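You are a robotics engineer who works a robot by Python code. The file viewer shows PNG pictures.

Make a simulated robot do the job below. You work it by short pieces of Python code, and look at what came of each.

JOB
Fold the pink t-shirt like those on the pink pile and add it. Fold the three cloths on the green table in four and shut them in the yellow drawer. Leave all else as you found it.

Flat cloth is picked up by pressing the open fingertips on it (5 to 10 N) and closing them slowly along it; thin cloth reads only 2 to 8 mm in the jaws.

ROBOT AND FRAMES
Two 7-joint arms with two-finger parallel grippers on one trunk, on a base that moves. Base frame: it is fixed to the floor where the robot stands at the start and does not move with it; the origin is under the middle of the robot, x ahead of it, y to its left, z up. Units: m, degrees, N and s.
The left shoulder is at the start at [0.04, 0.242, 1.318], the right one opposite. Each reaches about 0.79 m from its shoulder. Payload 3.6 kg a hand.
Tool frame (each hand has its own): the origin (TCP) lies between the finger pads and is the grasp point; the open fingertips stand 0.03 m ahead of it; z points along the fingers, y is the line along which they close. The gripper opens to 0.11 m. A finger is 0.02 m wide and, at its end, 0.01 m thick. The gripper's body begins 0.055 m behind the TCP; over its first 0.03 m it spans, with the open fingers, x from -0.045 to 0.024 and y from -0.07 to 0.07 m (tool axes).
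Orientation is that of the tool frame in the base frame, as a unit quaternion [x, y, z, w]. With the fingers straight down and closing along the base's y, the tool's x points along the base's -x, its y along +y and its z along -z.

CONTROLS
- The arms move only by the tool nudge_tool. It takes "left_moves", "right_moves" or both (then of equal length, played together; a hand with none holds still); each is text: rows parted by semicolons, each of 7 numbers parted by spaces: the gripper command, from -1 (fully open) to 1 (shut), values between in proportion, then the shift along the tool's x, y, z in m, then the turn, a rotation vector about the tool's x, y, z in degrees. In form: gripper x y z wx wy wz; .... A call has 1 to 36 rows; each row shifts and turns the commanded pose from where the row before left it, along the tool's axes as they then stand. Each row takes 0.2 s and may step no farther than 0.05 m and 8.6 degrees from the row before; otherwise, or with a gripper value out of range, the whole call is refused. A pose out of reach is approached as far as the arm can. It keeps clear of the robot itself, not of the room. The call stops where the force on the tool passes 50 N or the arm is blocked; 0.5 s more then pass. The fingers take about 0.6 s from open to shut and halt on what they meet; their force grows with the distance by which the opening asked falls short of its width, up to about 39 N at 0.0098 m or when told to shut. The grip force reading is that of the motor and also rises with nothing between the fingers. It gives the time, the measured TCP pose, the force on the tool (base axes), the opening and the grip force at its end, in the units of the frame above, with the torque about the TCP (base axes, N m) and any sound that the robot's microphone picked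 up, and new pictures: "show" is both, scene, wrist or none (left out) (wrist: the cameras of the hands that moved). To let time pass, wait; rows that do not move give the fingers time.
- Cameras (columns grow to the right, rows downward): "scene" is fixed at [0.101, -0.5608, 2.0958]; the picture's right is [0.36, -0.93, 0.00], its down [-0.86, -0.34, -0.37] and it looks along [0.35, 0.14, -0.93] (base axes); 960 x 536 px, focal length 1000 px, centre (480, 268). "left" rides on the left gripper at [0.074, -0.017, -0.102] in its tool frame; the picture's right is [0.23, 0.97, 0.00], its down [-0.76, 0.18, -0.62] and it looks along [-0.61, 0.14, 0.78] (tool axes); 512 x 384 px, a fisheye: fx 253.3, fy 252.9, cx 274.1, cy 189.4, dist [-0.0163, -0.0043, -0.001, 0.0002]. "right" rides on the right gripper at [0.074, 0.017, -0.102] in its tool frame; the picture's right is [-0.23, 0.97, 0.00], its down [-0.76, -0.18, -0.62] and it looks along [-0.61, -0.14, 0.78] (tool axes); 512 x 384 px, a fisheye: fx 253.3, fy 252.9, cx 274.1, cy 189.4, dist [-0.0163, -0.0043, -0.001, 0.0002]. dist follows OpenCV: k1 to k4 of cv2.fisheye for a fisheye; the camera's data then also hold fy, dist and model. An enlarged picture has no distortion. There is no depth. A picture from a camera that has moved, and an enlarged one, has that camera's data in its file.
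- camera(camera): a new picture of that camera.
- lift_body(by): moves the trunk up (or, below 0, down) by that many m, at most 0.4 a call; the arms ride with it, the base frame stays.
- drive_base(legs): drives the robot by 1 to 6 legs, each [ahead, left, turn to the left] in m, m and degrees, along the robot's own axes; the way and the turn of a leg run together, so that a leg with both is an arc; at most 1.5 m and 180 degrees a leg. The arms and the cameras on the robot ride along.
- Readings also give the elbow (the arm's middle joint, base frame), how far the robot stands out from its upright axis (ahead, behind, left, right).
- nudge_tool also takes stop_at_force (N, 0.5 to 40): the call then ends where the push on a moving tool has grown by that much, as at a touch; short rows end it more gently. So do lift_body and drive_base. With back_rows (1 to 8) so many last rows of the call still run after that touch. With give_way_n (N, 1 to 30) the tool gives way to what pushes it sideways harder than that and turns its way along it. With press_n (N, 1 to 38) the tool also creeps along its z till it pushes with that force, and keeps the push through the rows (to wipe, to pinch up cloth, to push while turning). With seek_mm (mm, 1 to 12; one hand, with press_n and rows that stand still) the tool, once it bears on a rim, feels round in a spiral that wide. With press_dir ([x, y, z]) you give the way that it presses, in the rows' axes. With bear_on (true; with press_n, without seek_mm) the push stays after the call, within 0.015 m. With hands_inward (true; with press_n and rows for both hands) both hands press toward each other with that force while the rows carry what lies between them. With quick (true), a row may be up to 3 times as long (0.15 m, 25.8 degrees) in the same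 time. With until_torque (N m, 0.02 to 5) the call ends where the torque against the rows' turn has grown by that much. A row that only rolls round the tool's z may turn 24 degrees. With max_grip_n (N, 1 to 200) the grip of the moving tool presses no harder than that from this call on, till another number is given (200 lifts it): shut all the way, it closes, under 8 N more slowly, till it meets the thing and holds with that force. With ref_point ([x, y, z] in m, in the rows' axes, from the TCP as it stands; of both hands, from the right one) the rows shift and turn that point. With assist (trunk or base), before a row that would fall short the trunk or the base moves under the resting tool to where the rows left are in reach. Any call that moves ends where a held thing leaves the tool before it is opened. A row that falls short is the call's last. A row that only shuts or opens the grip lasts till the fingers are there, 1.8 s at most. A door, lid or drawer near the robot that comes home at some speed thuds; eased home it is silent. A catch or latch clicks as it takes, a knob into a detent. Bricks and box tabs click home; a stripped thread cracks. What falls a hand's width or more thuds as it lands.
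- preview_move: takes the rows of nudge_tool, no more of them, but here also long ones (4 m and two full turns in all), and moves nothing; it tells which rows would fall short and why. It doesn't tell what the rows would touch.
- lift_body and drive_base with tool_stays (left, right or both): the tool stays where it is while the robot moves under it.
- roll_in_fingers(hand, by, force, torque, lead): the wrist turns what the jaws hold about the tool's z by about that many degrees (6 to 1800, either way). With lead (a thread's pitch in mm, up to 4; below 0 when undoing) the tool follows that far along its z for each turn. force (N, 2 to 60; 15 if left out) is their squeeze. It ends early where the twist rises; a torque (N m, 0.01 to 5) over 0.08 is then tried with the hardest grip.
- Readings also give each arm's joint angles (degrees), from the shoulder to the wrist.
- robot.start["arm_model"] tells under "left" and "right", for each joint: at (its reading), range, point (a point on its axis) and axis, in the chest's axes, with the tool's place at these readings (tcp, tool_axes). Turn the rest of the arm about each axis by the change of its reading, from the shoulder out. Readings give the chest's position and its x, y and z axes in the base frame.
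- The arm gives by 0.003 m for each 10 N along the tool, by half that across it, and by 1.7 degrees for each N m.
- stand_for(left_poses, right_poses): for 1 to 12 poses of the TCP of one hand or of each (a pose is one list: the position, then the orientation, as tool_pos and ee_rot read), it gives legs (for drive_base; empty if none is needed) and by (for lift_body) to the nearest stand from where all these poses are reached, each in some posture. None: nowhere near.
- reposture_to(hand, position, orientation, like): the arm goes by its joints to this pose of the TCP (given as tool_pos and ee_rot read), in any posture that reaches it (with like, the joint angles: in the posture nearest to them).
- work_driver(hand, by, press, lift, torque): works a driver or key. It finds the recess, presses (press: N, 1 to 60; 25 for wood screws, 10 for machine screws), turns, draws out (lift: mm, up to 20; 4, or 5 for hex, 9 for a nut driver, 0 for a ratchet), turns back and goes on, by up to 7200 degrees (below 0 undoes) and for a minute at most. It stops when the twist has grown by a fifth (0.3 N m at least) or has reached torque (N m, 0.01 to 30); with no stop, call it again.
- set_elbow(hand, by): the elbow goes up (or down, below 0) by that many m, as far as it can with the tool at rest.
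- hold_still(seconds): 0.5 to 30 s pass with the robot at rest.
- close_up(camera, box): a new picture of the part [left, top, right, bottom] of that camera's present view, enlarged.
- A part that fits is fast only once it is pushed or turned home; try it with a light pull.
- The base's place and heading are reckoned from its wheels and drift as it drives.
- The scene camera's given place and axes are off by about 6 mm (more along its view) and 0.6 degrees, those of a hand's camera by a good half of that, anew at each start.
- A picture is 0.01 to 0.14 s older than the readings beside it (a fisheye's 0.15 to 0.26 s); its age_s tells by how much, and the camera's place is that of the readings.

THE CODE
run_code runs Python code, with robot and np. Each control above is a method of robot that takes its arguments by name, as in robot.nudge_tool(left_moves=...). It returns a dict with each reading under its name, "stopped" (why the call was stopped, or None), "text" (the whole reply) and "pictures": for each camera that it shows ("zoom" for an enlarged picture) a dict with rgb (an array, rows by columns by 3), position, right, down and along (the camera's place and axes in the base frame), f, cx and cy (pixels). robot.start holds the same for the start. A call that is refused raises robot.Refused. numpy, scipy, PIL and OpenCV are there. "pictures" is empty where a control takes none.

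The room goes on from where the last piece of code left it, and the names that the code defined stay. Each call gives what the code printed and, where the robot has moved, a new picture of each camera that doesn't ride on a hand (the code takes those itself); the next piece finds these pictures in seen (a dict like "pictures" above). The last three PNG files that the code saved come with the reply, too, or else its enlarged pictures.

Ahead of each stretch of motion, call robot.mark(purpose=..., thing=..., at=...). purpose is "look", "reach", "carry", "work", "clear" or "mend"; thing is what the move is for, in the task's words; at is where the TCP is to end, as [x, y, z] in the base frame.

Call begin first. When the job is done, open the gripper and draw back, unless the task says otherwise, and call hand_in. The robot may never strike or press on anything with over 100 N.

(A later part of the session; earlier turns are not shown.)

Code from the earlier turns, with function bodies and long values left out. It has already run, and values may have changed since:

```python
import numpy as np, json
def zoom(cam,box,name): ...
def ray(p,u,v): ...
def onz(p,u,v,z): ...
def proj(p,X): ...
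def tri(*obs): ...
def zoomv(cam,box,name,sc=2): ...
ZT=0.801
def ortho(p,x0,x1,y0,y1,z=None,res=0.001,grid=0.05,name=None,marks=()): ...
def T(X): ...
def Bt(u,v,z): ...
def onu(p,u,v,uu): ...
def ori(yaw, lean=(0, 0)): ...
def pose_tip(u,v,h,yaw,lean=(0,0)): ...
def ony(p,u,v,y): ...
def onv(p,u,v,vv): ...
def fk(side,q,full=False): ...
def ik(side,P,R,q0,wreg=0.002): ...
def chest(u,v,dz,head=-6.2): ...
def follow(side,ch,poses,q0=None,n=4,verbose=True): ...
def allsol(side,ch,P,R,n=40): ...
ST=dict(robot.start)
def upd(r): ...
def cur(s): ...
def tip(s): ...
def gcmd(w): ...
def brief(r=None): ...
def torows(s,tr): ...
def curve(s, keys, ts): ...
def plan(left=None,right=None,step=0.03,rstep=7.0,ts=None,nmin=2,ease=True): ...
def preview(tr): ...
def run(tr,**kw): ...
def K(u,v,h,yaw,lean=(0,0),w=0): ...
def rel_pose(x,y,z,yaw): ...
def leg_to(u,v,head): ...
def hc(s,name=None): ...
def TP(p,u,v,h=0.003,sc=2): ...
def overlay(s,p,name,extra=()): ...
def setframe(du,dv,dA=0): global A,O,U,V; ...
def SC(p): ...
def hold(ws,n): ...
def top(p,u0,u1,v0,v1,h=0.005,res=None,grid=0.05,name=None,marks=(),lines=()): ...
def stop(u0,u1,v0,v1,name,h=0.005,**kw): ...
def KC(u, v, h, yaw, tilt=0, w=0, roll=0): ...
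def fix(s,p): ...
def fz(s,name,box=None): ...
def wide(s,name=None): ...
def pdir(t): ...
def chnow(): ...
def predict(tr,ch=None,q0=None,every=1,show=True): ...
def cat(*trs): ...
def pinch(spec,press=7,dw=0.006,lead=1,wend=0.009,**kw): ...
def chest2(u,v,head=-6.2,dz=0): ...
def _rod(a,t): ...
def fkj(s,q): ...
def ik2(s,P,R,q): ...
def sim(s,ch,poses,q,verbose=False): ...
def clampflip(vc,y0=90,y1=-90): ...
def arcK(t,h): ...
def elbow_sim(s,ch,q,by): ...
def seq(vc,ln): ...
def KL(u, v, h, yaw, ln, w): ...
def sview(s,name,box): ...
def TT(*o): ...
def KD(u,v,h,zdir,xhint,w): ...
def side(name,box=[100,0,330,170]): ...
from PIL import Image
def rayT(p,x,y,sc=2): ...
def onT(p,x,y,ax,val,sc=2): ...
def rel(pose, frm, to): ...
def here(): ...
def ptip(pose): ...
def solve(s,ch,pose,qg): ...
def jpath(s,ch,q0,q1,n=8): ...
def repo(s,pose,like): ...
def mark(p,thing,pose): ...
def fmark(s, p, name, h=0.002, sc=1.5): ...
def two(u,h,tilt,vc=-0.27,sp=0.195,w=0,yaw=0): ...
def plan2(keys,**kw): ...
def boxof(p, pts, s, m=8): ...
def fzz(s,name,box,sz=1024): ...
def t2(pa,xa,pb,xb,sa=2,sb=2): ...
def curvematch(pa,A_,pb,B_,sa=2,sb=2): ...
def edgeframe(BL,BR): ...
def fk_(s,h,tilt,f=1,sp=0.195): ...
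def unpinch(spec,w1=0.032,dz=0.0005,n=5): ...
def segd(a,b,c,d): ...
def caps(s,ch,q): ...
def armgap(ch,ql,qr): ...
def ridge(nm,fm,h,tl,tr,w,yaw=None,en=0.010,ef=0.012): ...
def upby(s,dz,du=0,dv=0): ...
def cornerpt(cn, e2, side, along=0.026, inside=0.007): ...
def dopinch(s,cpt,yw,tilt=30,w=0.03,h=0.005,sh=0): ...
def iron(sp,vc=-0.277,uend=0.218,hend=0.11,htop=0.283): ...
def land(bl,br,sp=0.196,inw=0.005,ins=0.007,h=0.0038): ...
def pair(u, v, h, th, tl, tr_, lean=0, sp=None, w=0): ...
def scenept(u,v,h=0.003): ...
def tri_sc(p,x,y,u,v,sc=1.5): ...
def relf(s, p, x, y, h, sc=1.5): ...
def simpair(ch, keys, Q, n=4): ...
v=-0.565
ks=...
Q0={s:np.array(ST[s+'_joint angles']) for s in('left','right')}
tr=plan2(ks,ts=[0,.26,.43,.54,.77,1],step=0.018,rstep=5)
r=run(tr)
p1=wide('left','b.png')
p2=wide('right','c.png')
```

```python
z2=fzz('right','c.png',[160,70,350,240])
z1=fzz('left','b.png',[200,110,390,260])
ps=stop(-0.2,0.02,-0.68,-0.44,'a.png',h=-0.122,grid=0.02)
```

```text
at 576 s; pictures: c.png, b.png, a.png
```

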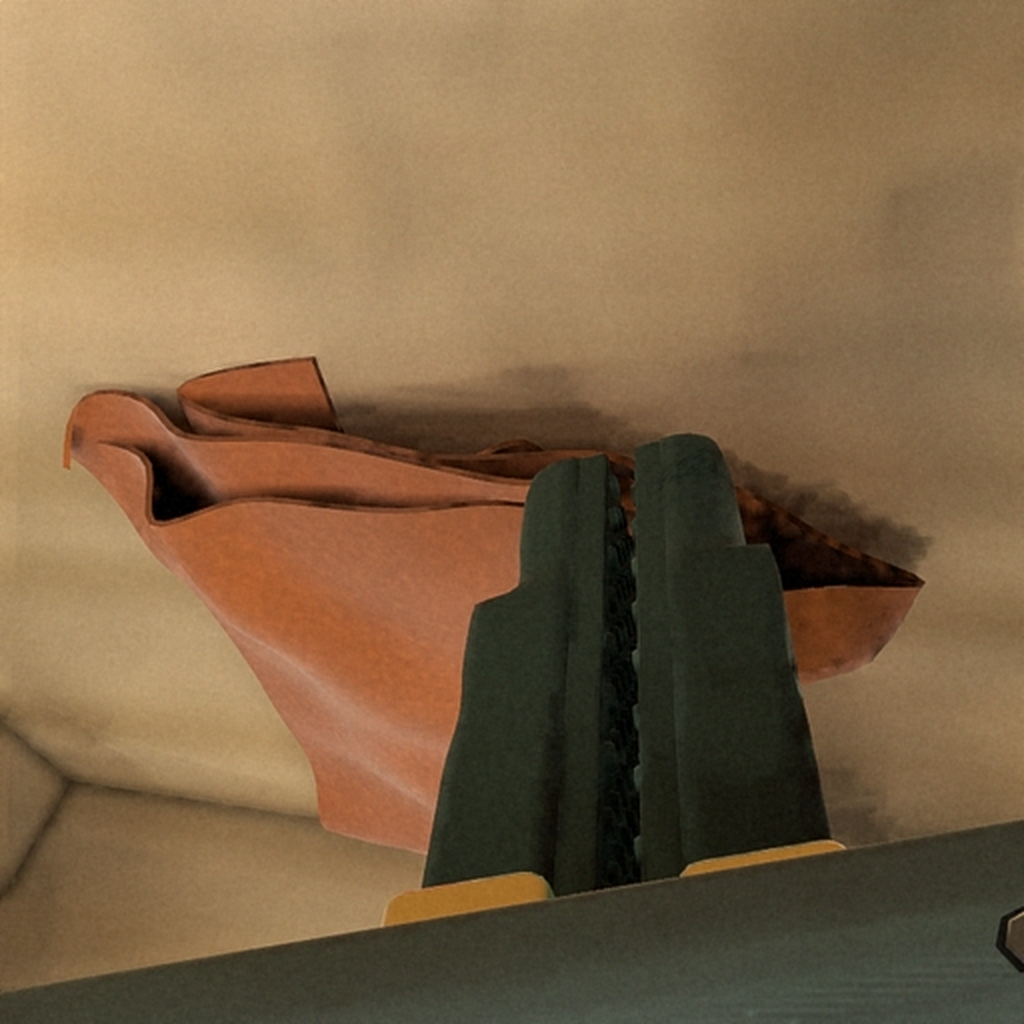

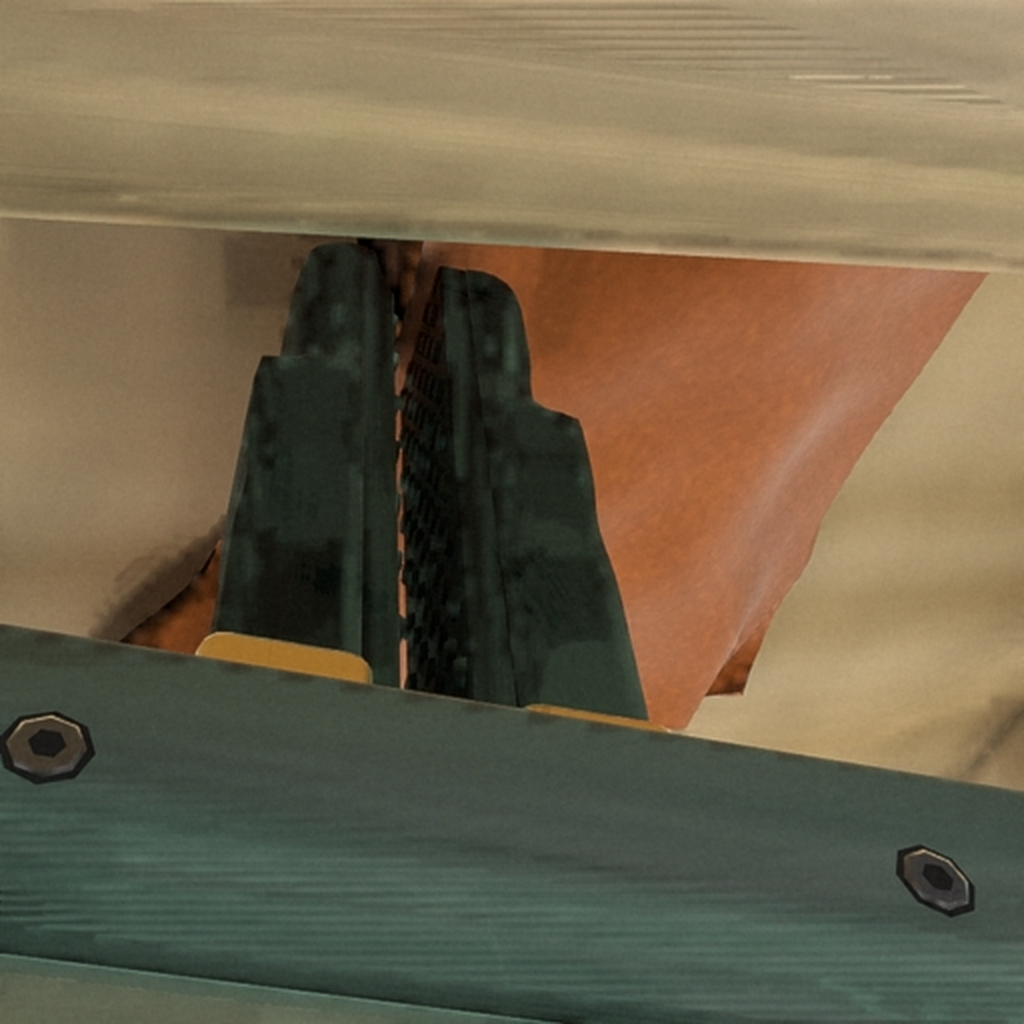

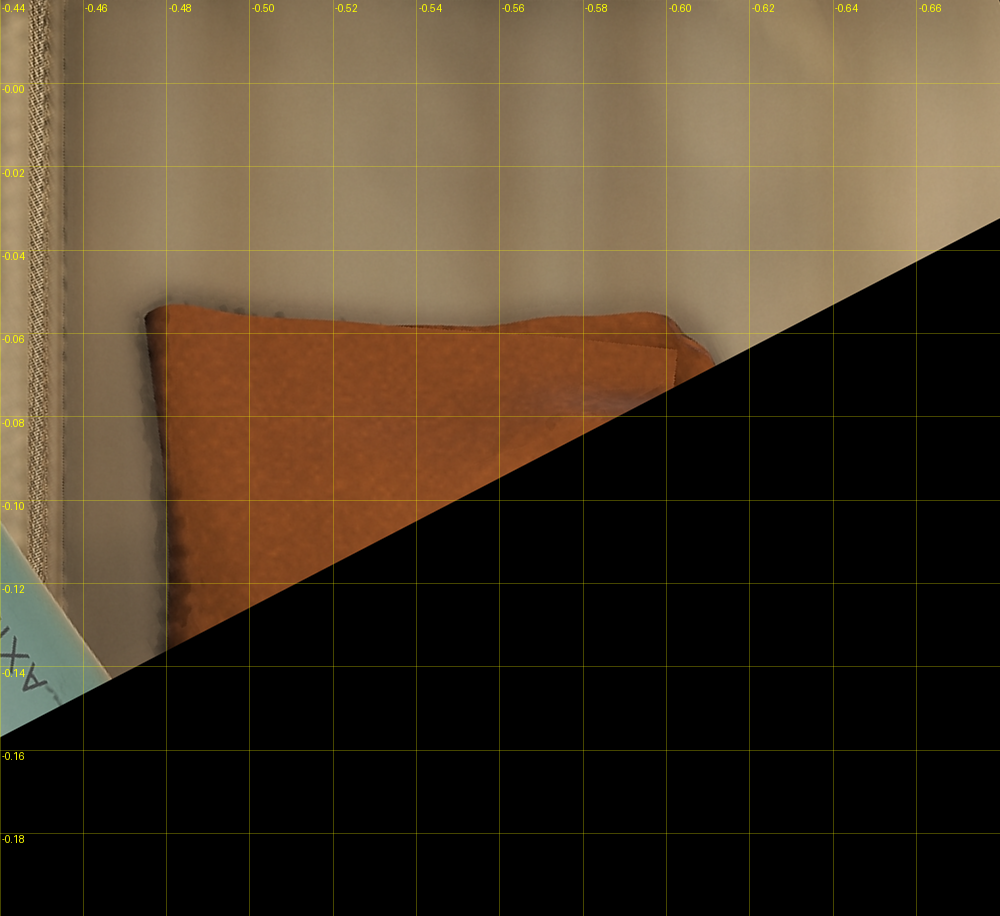

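```python
v=-0.568
ks=[pair(-0.195,v,-0.092,90,0,15,8),pair(-0.22,v,-0.092,90,0,14,0),pair(-0.243,v,-0.104,90,0,14,-6)]
Q0={s:np.array(ST[s+'_joint angles']) for s in('left','right')}
print(simpair(chnow(),ks,Q0))
for k in ks:
    print([T(P+R@np.array([x,y,-0.055]))-[0,0,ZT] for P,R,w in k[1:] for x in(0.024,) for y in(-0.07,0.07)])
mark('carry','orange cloth, lay it in the drawer',ks[-1][1])
r=run(plan2(ks,ts=[0,.35,.7,1],step=0.012,rstep=4));brief(r)
z2=fzz('right','c.png',[160,70,350,240]);p2=wide('right','b.png')
```

```text
({'left': array([  64.1296594 ,   -5.11911478, -106.13298636,   82.36850405,   85.13885094,  -84.05884565,   70.78318575]), 'right': array([ 47.66933974,  40.75486165, -72.58899922,  96.06590467,  94.90217993, -95.42996515, -50.40916183])}, {'err': 0.0, 'mar': 13.0, 'gap': 0.051, 'elb': -0.718})
[array([-0.136, -0.669, -0.007]), array([-0.275, -0.669, -0.027])]
[array([-0.15 , -0.667, -0.015]), array([-0.29 , -0.667, -0.015])]
[array([-0.165, -0.667, -0.035]), array([-0.305, -0.667, -0.02 ])]
left tip [-0.243 -0.513 -0.104] w 0.0042 gf 4.4 F [0.4, -0.4, -0.2] q [63.9, -5.3, -105.9, 82.1, 85.4, -84.9, 71.0] elb [-0.034 -0.31   1.004]
right tip [-0.242 -0.623 -0.104] w 0.002 gf 38.5 F [0.2, 1.0, 0.5] q [48.0, 40.7, -73.0, 96.2, 94.8, -95.4, -49.9] elb [-0.493 -0.718  0.994]
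t 577.9 base [0.0366, -0.2259, -47.4] chest [0.072, -0.2666, 1.1877]
at 578 s; pictures: scene, c.png, b.png
```

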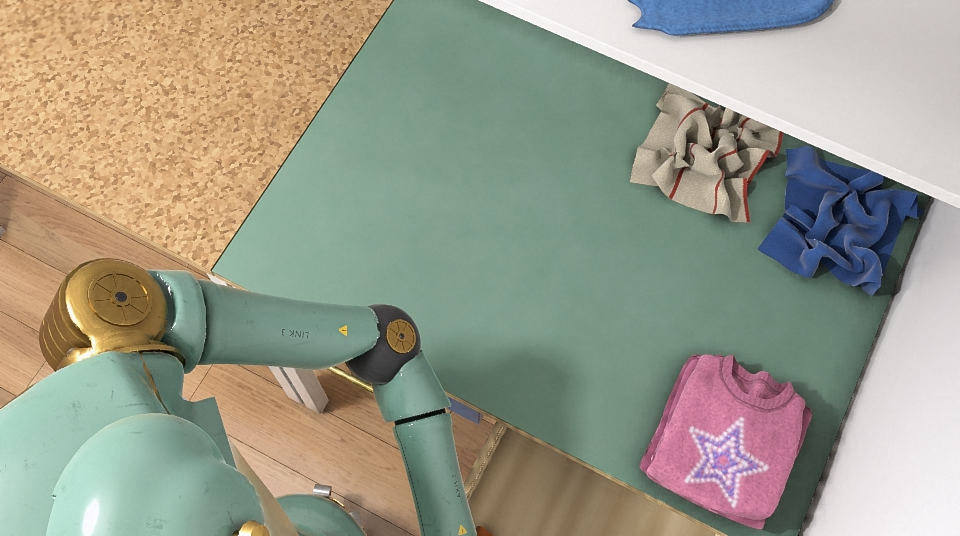

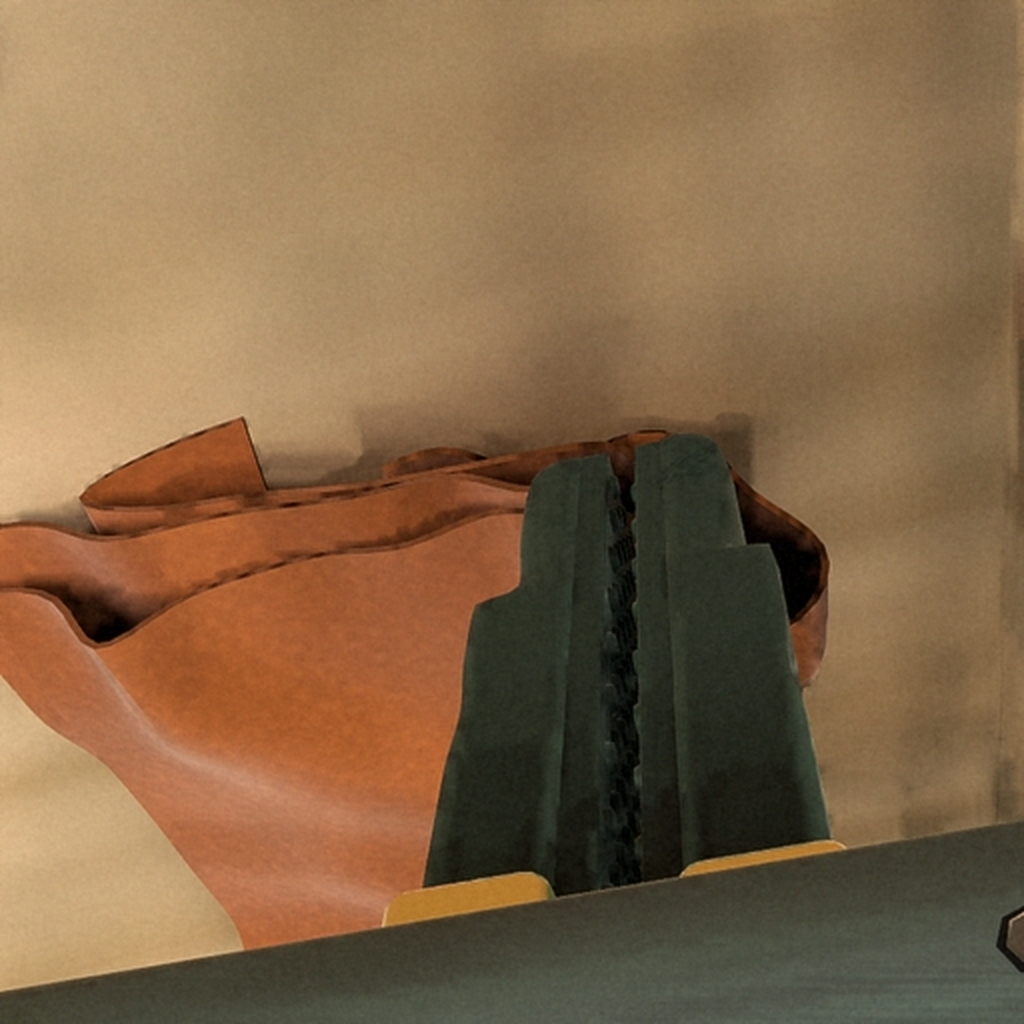

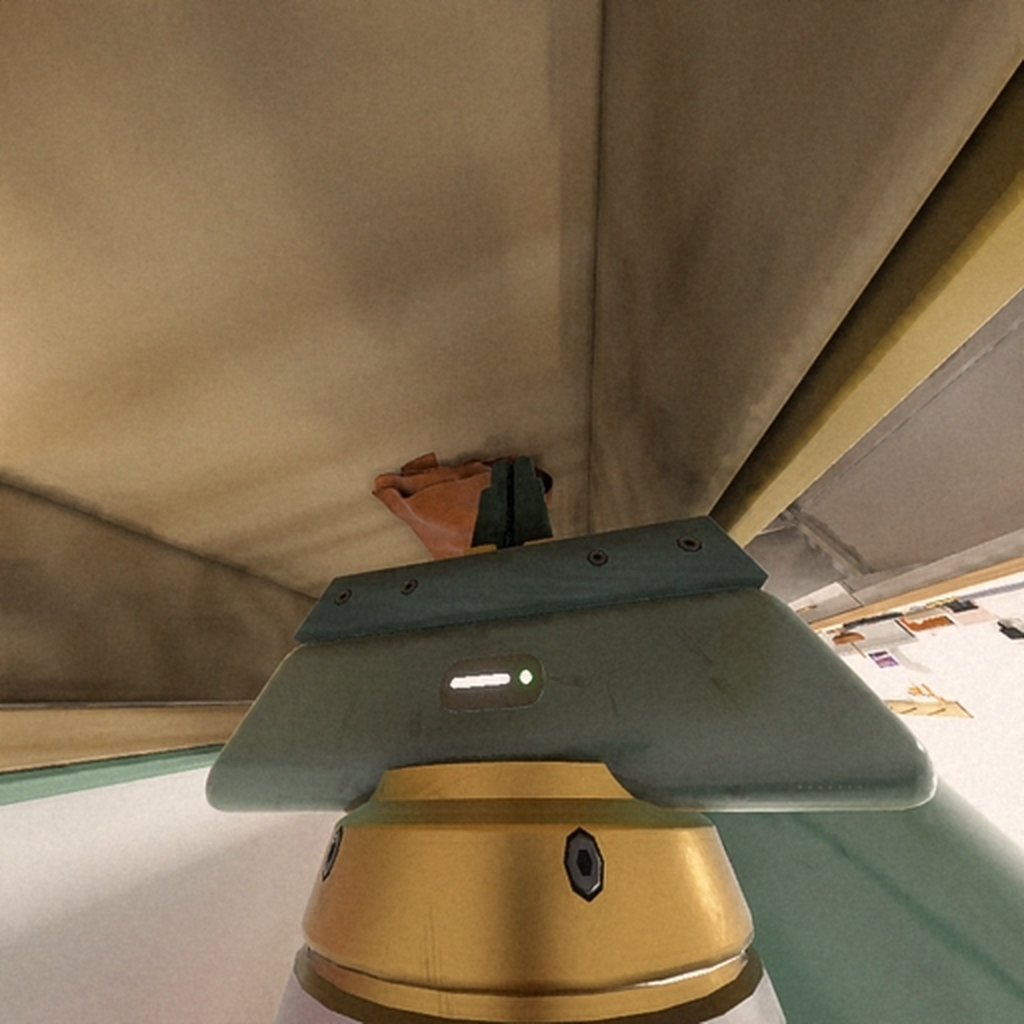

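```python
v=-0.57
ks=[pair(-0.225,v,-0.05,90,0,15,-2),pair(-0.235,v,0.02,90,0,17,0),pair(-0.262,v,0.012,90,0,17,-4)]
Q0={s:np.array(ST[s+'_joint angles']) for s in('left','right')}
print(simpair(chnow(),ks+[pair(-0.22,v,-0.03,90,0,17,-8),pair(-0.125,v,-0.115,90,0,17,-15)],Q0))
mark('mend','orange cloth, lay it again without the tuck',ks[-1][1])
r=run(plan2(ks,ts=[0,.35,.8,1],step=0.014,rstep=4));brief(r)
r=robot.hold_still(seconds=0.5)
z2=fzz('right','c.png',[160,20,350,210]);z1=fzz('left','b.png',[180,30,370,220])
```

```text
({'left': array([ 62.32930828,   8.39637427, -94.00145934,  74.1743494 ,  94.50145447, -79.80045568,  40.67653183]), 'right': array([  59.68849965,   11.61814383,  -74.18313589,   50.64950588,  105.73515904, -105.32154452,  -59.16084506])}, {'err': 0.0, 'mar': 15.0, 'gap': 0.053, 'elb': -0.753})
left tip [-0.262 -0.514  0.013] w 0.0042 gf 3.8 F [0.5, -0.6, -0.4] q [78.5, -7.7, -102.1, 97.2, 100.4, -96.2, 88.0] elb [-0.016 -0.343  1.075]
right tip [-0.262 -0.625  0.013] w 0.002 gf 39.3 F [0.2, 0.7, 0.3] q [57.3, 52.9, -70.8, 115.0, 111.7, -102.7, -40.8] elb [-0.529 -0.753  1.054]
t 580.8 base [0.0366, -0.2259, -47.4] chest [0.072, -0.2665, 1.1877]
at 582 s; pictures: scene, c.png, b.png
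```

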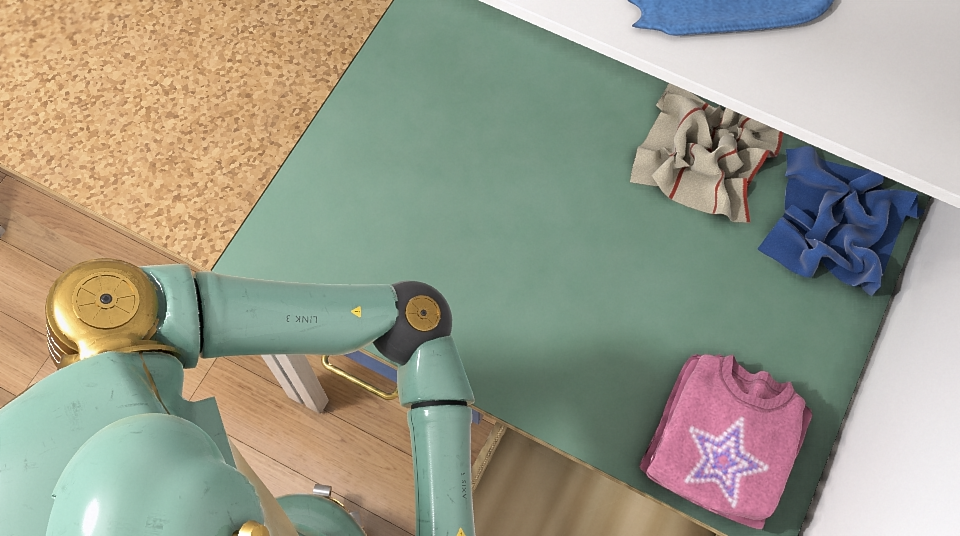

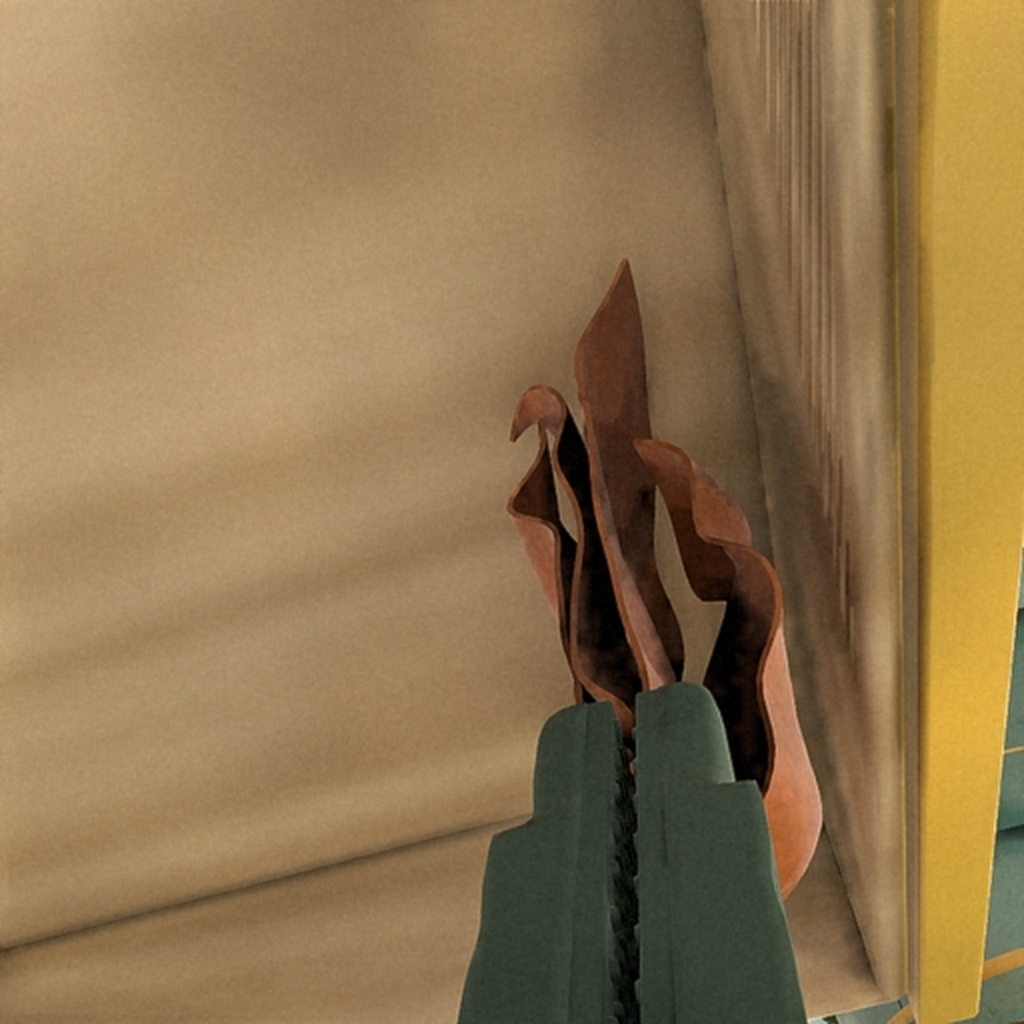

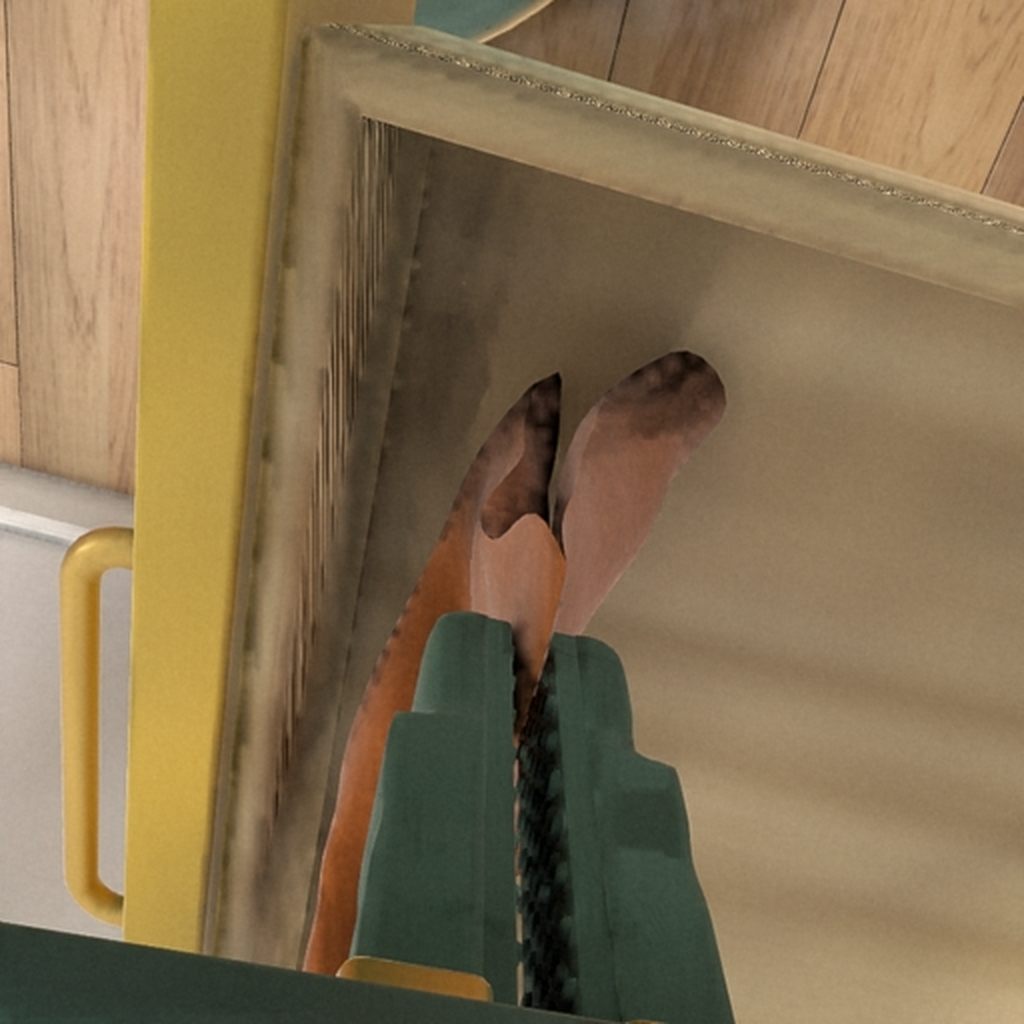

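```python
ks=[pair(-0.254,v,-0.006,90,0,17,-5),pair(-0.222,v,-0.024,90,0,17,-8),pair(-0.185,v,-0.05,90,0,17,-10)]
r=run(plan2(ks,ts=[0,.25,.6,1],step=0.016,rstep=4));brief(r)
z2=fzz('right','c.png',[190,40,400,230]);z1=fzz('left','b.png',[150,50,360,240])
```

```text
left tip [-0.184 -0.514 -0.05 ] w 0.0042 gf 4.4 F [0.2, -0.3, -0.3] q [70.2, 5.0, -99.3, 90.4, 94.2, -86.5, 64.2] elb [ 0.021 -0.285  1.033]
right tip [-0.184 -0.625 -0.05 ] w 0.002 gf 38.2 F [0.3, 0.7, 0.4] q [59.5, 32.6, -75.0, 87.5, 110.4, -106.5, -44.6] elb [-0.429 -0.724  1.016]
t 584.8 base [0.0365, -0.2259, -47.4] chest [0.0723, -0.2666, 1.1878]
at 585 s; pictures: scene, c.png, b.png
```

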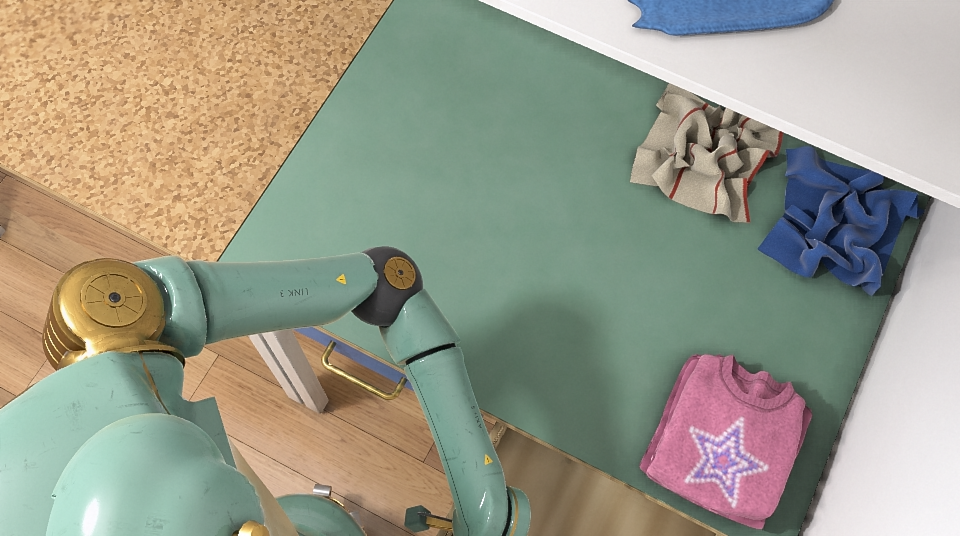

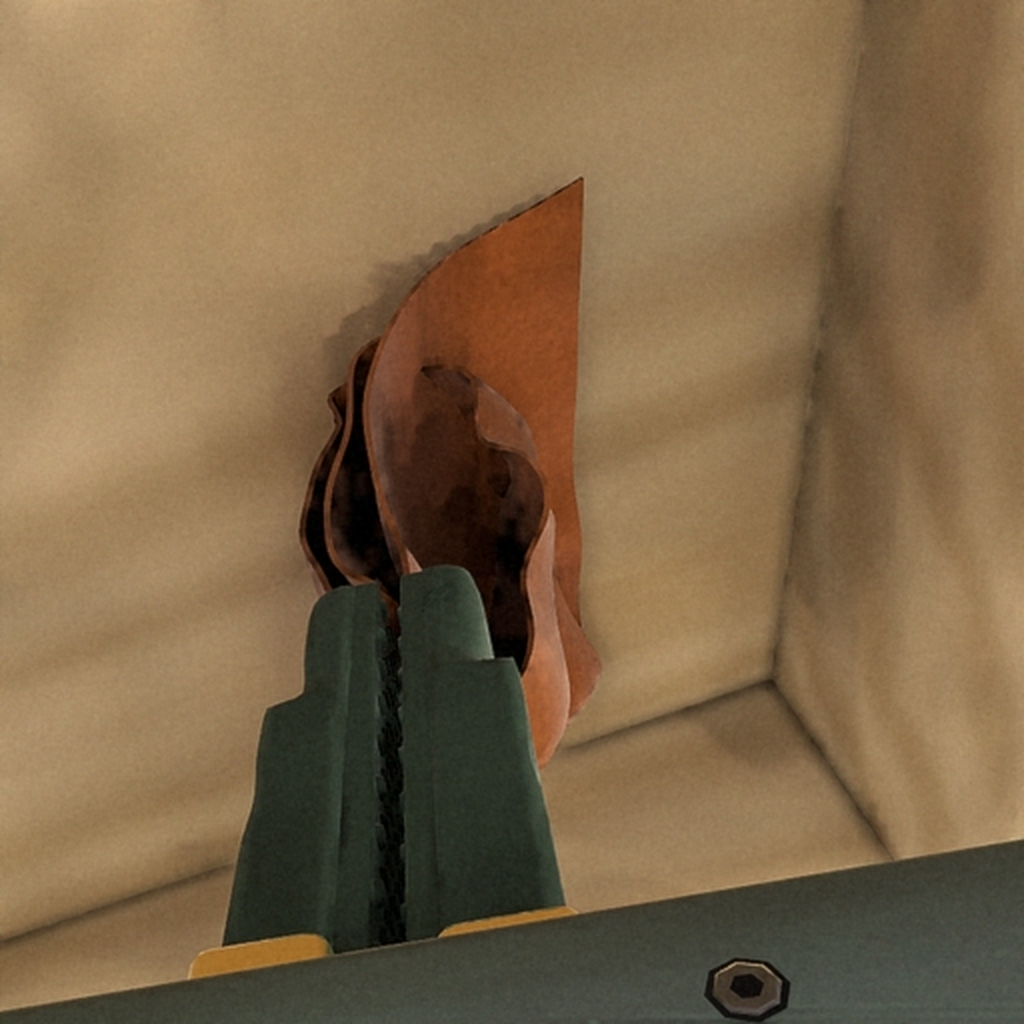

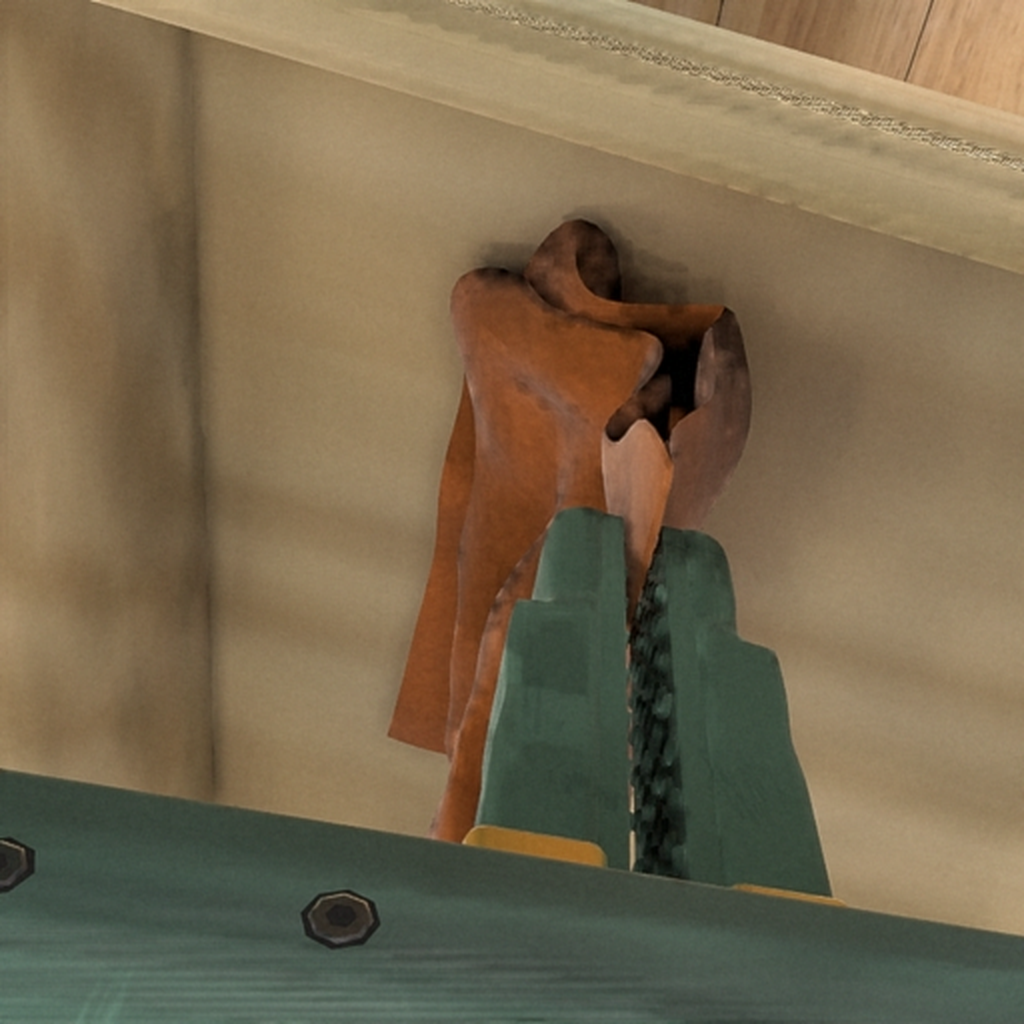

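```python
ks=[pair(-0.155,v,-0.055,90,0,17,-10),pair(-0.122,v,-0.088,90,0,17,-10),pair(-0.102,v,-0.113,90,0,17,-10)]
for k in ks:
    print([T(P+R@np.array([x,y,-0.055]))-[0,0,ZT] for P,R,w in k[1:] for x in(0.024,) for y in(-0.07,0.07)])
mark('carry','orange cloth, lay it in the drawer',ks[-1][1])
r=run(plan2(ks,ts=[0,.28,.7,1],step=0.016,rstep=4));brief(r)
z2=fzz('right','c.png',[200,60,410,250]);z1=fzz('left','b.png',[130,90,340,280])
```

```text
[array([-0.073, -0.673,  0.006]), array([-0.211, -0.673,  0.03 ])]
[array([-0.04 , -0.673, -0.027]), array([-0.178, -0.673, -0.003])]
[array([-0.02 , -0.673, -0.052]), array([-0.158, -0.673, -0.028])]
left tip [-0.103 -0.514 -0.113] w 0.0042 gf 4.1 F [0.2, -0.1, -0.3] q [65.0, 8.9, -96.8, 75.2, 92.4, -80.4, 43.9] elb [ 0.023 -0.259  1.01 ]
right tip [-0.103 -0.625 -0.113] w 0.002 gf 38.6 F [0.3, 0.3, 0.6] q [59.7, 11.6, -72.9, 51.4, 102.7, -100.1, -62.3] elb [-0.337 -0.659  0.997]
t 587.0 base [0.0365, -0.2259, -47.4] chest [0.0722, -0.2667, 1.1878]
at 587 s; pictures: scene, c.png, b.png
```

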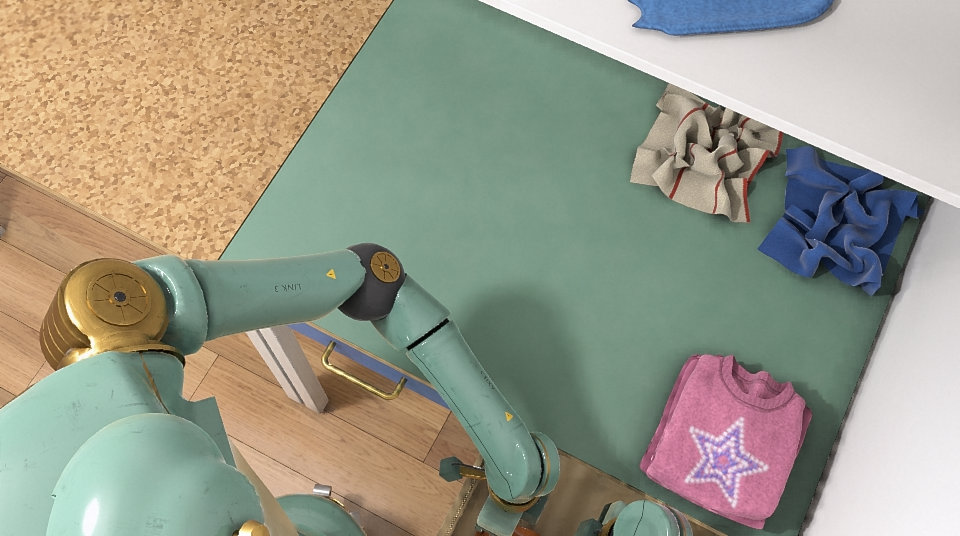

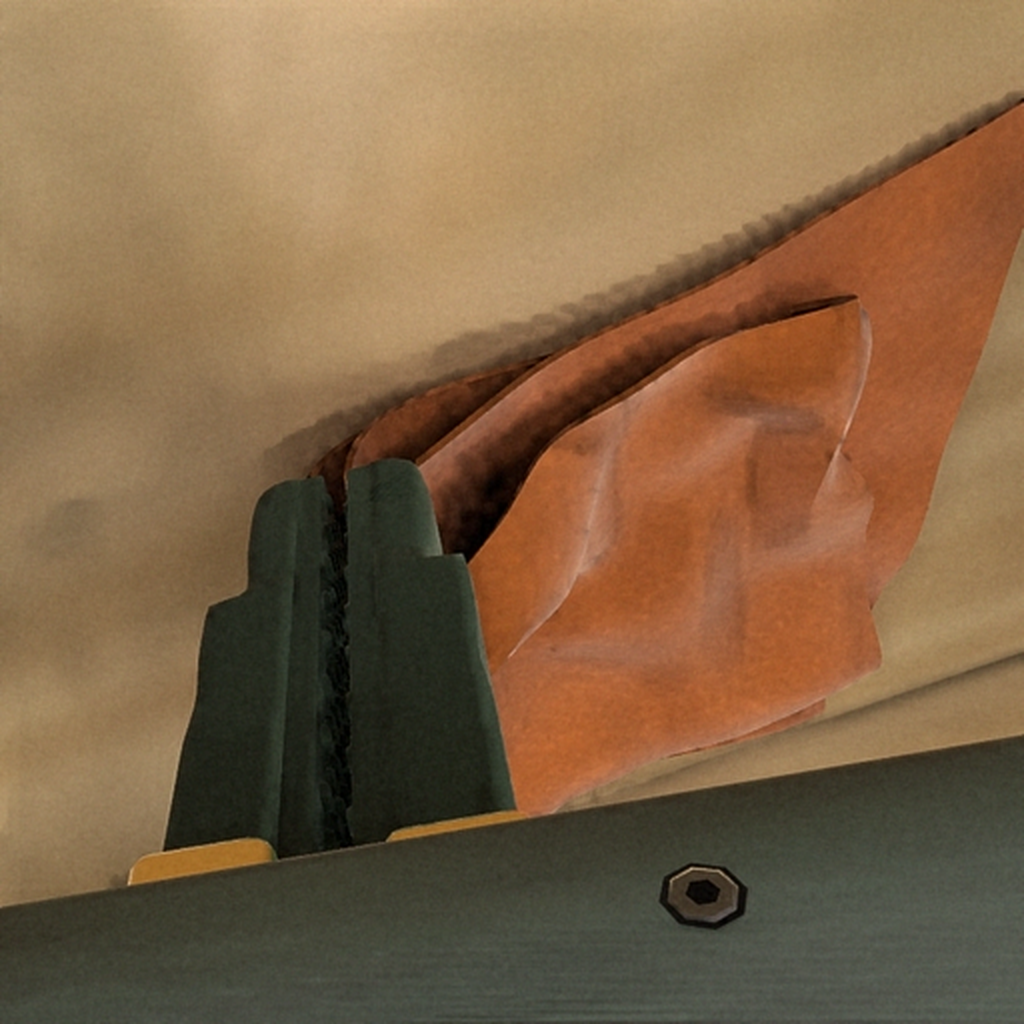

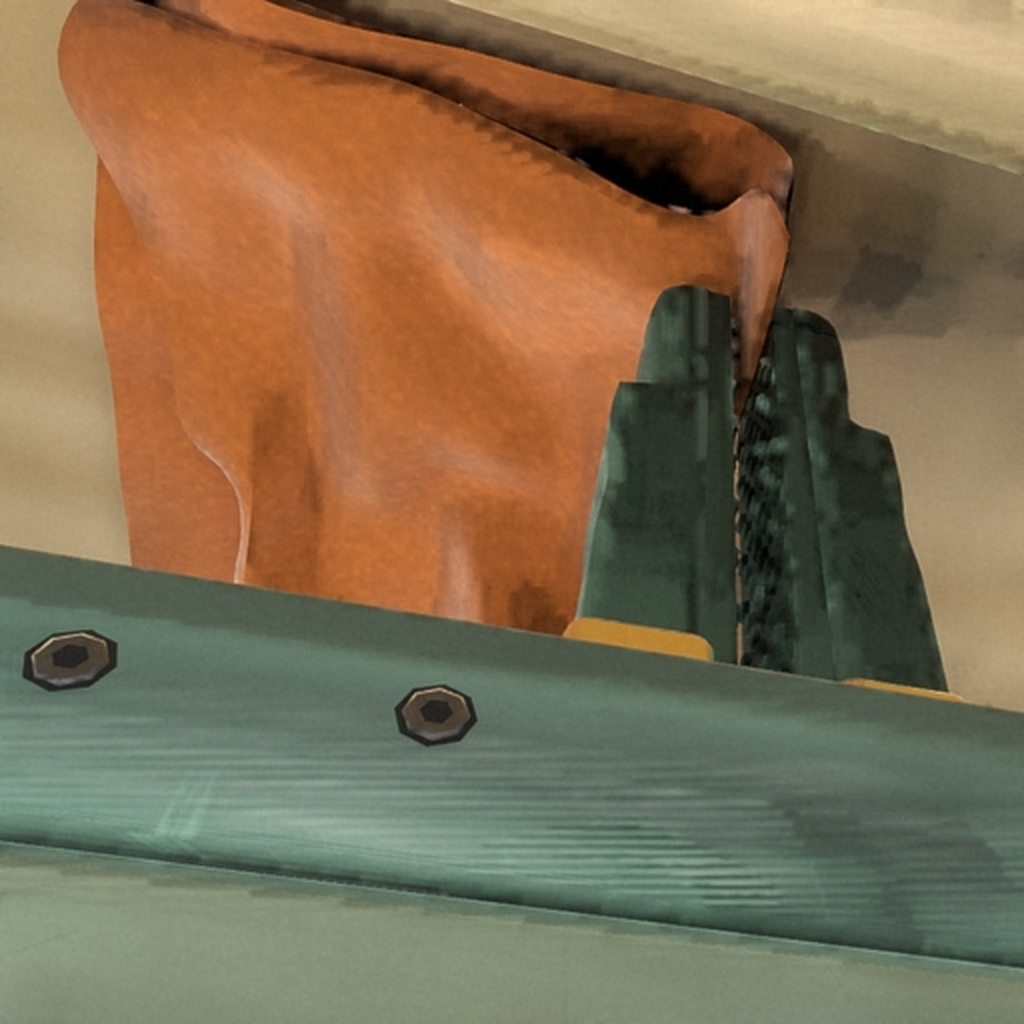

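```python
ks=[pair(-0.101,v,-0.114,90,0,17,-9,w=0.016)]*2
mark('clear','orange cloth in the drawer',pair(-0.1,v,0.0,90,0,17,0)[1])
r=run({'left':[k[0] for k in ks],'right':[k[1] for k in ks]})
ks=[pair(-0.078,v,-0.112,90,0,17,5,w=0.018),pair(-0.082,v,-0.07,90,0,15,4,w=0.022),pair(-0.125,v,-0.005,90,0,12,0,w=0.03,sp=0.12)]
r=run(plan2(ks,ts=[0,.3,.6,1],step=0.018,rstep=5));brief(r)
p1=wide('left','b.png');p2=wide('right','c.png')
```

```text
left tip [-0.124 -0.51  -0.005] w 0.0291 gf 0.1 F [0.5, 0.2, -0.4] q [78.6, 8.3, -99.6, 96.8, 97.9, -96.7, 72.3] elb [ 0.047 -0.283  1.074]
right tip [-0.125 -0.63  -0.005] w 0.0288 gf 0.1 F [0.1, 0.0, 0.3] q [64.3, 30.7, -73.2, 91.1, 104.8, -102.9, -42.8] elb [-0.41  -0.728  1.033]
t 590.2 base [0.0366, -0.2259, -47.4] chest [0.0723, -0.2668, 1.1878]
at 590 s; pictures: scene, b.png, c.png
```

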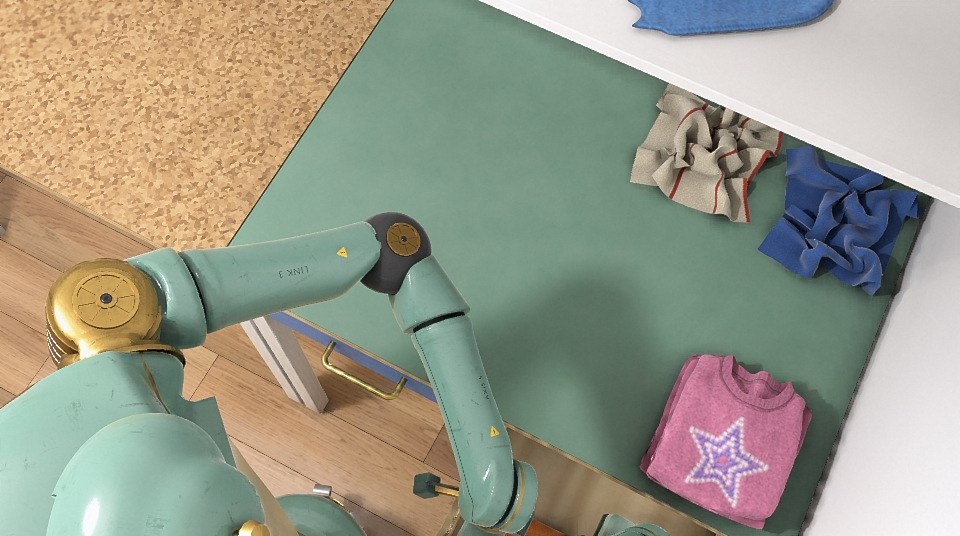

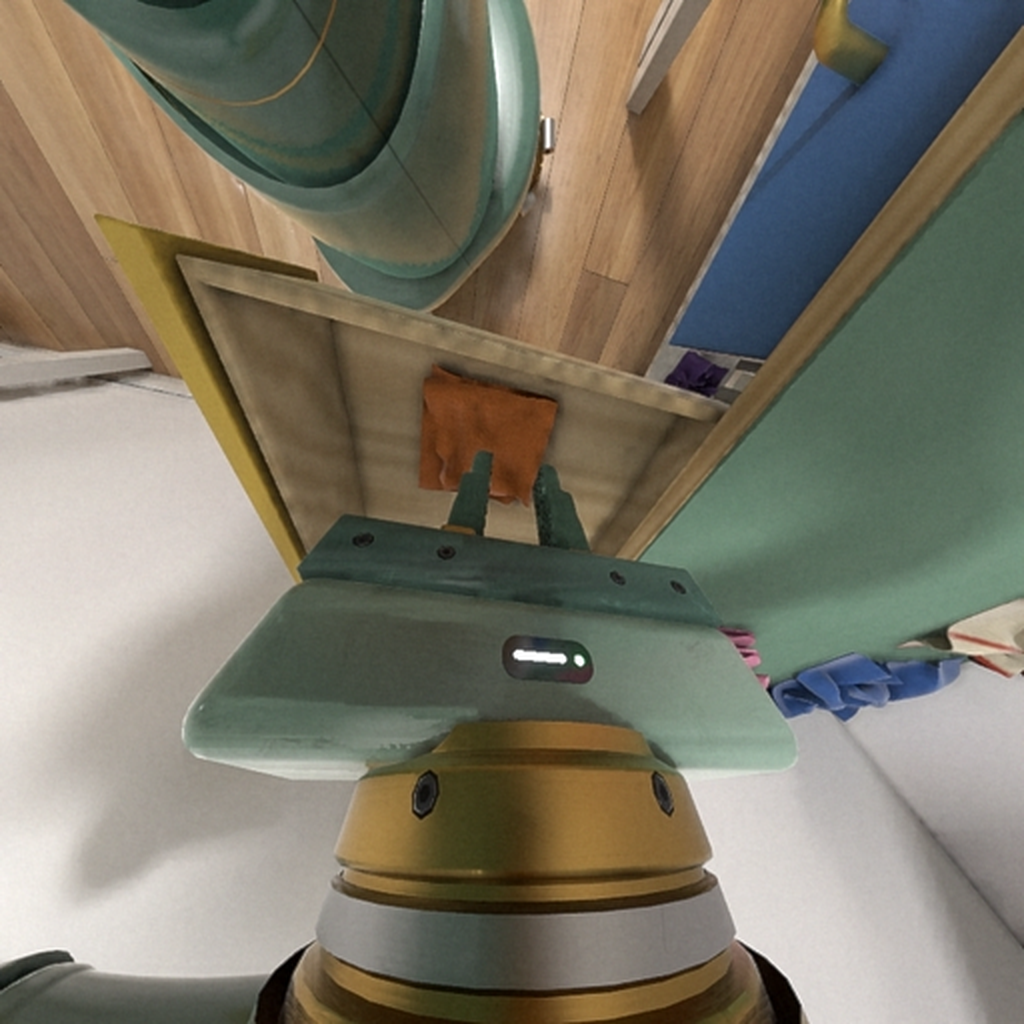

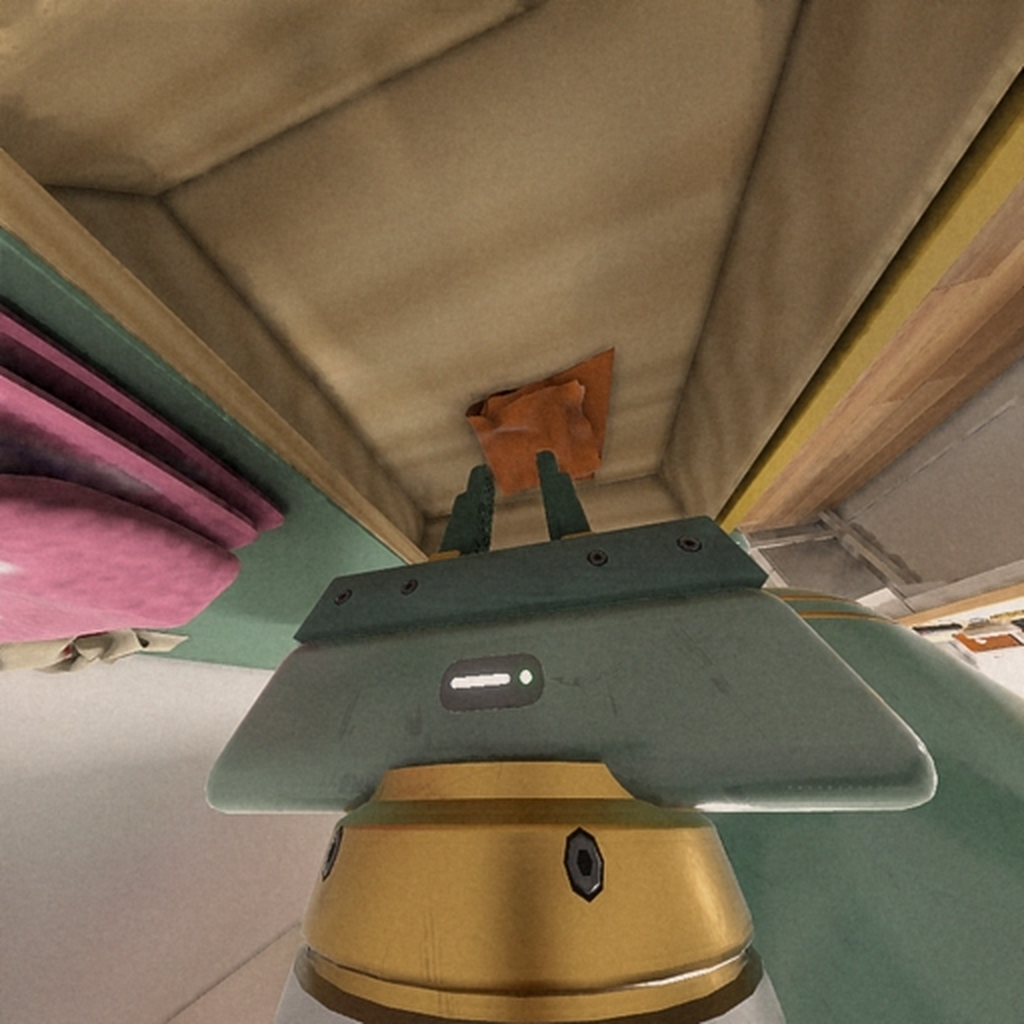

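```python
z1=fzz('left','b.png',[160,50,330,200]);z2=fzz('right','c.png',[210,30,390,200])
I1=top(z1,-0.27,-0.05,-0.68,-0.46,h=-0.122,grid=0.02,res=0.0003);I2=top(z2,-0.27,-0.05,-0.68,-0.46,h=-0.122,grid=0.02,res=0.0003)
I=Image.new('RGB',(I1.width*2,I1.height));I.paste(I1,(0,0));I.paste(I2,(I1.width,0))
from PIL import ImageEnhance
ImageEnhance.Brightness(I).enhance(1.4).save('a.png')
```

```text
at 590 s; pictures: b.png, c.png, a.png
```

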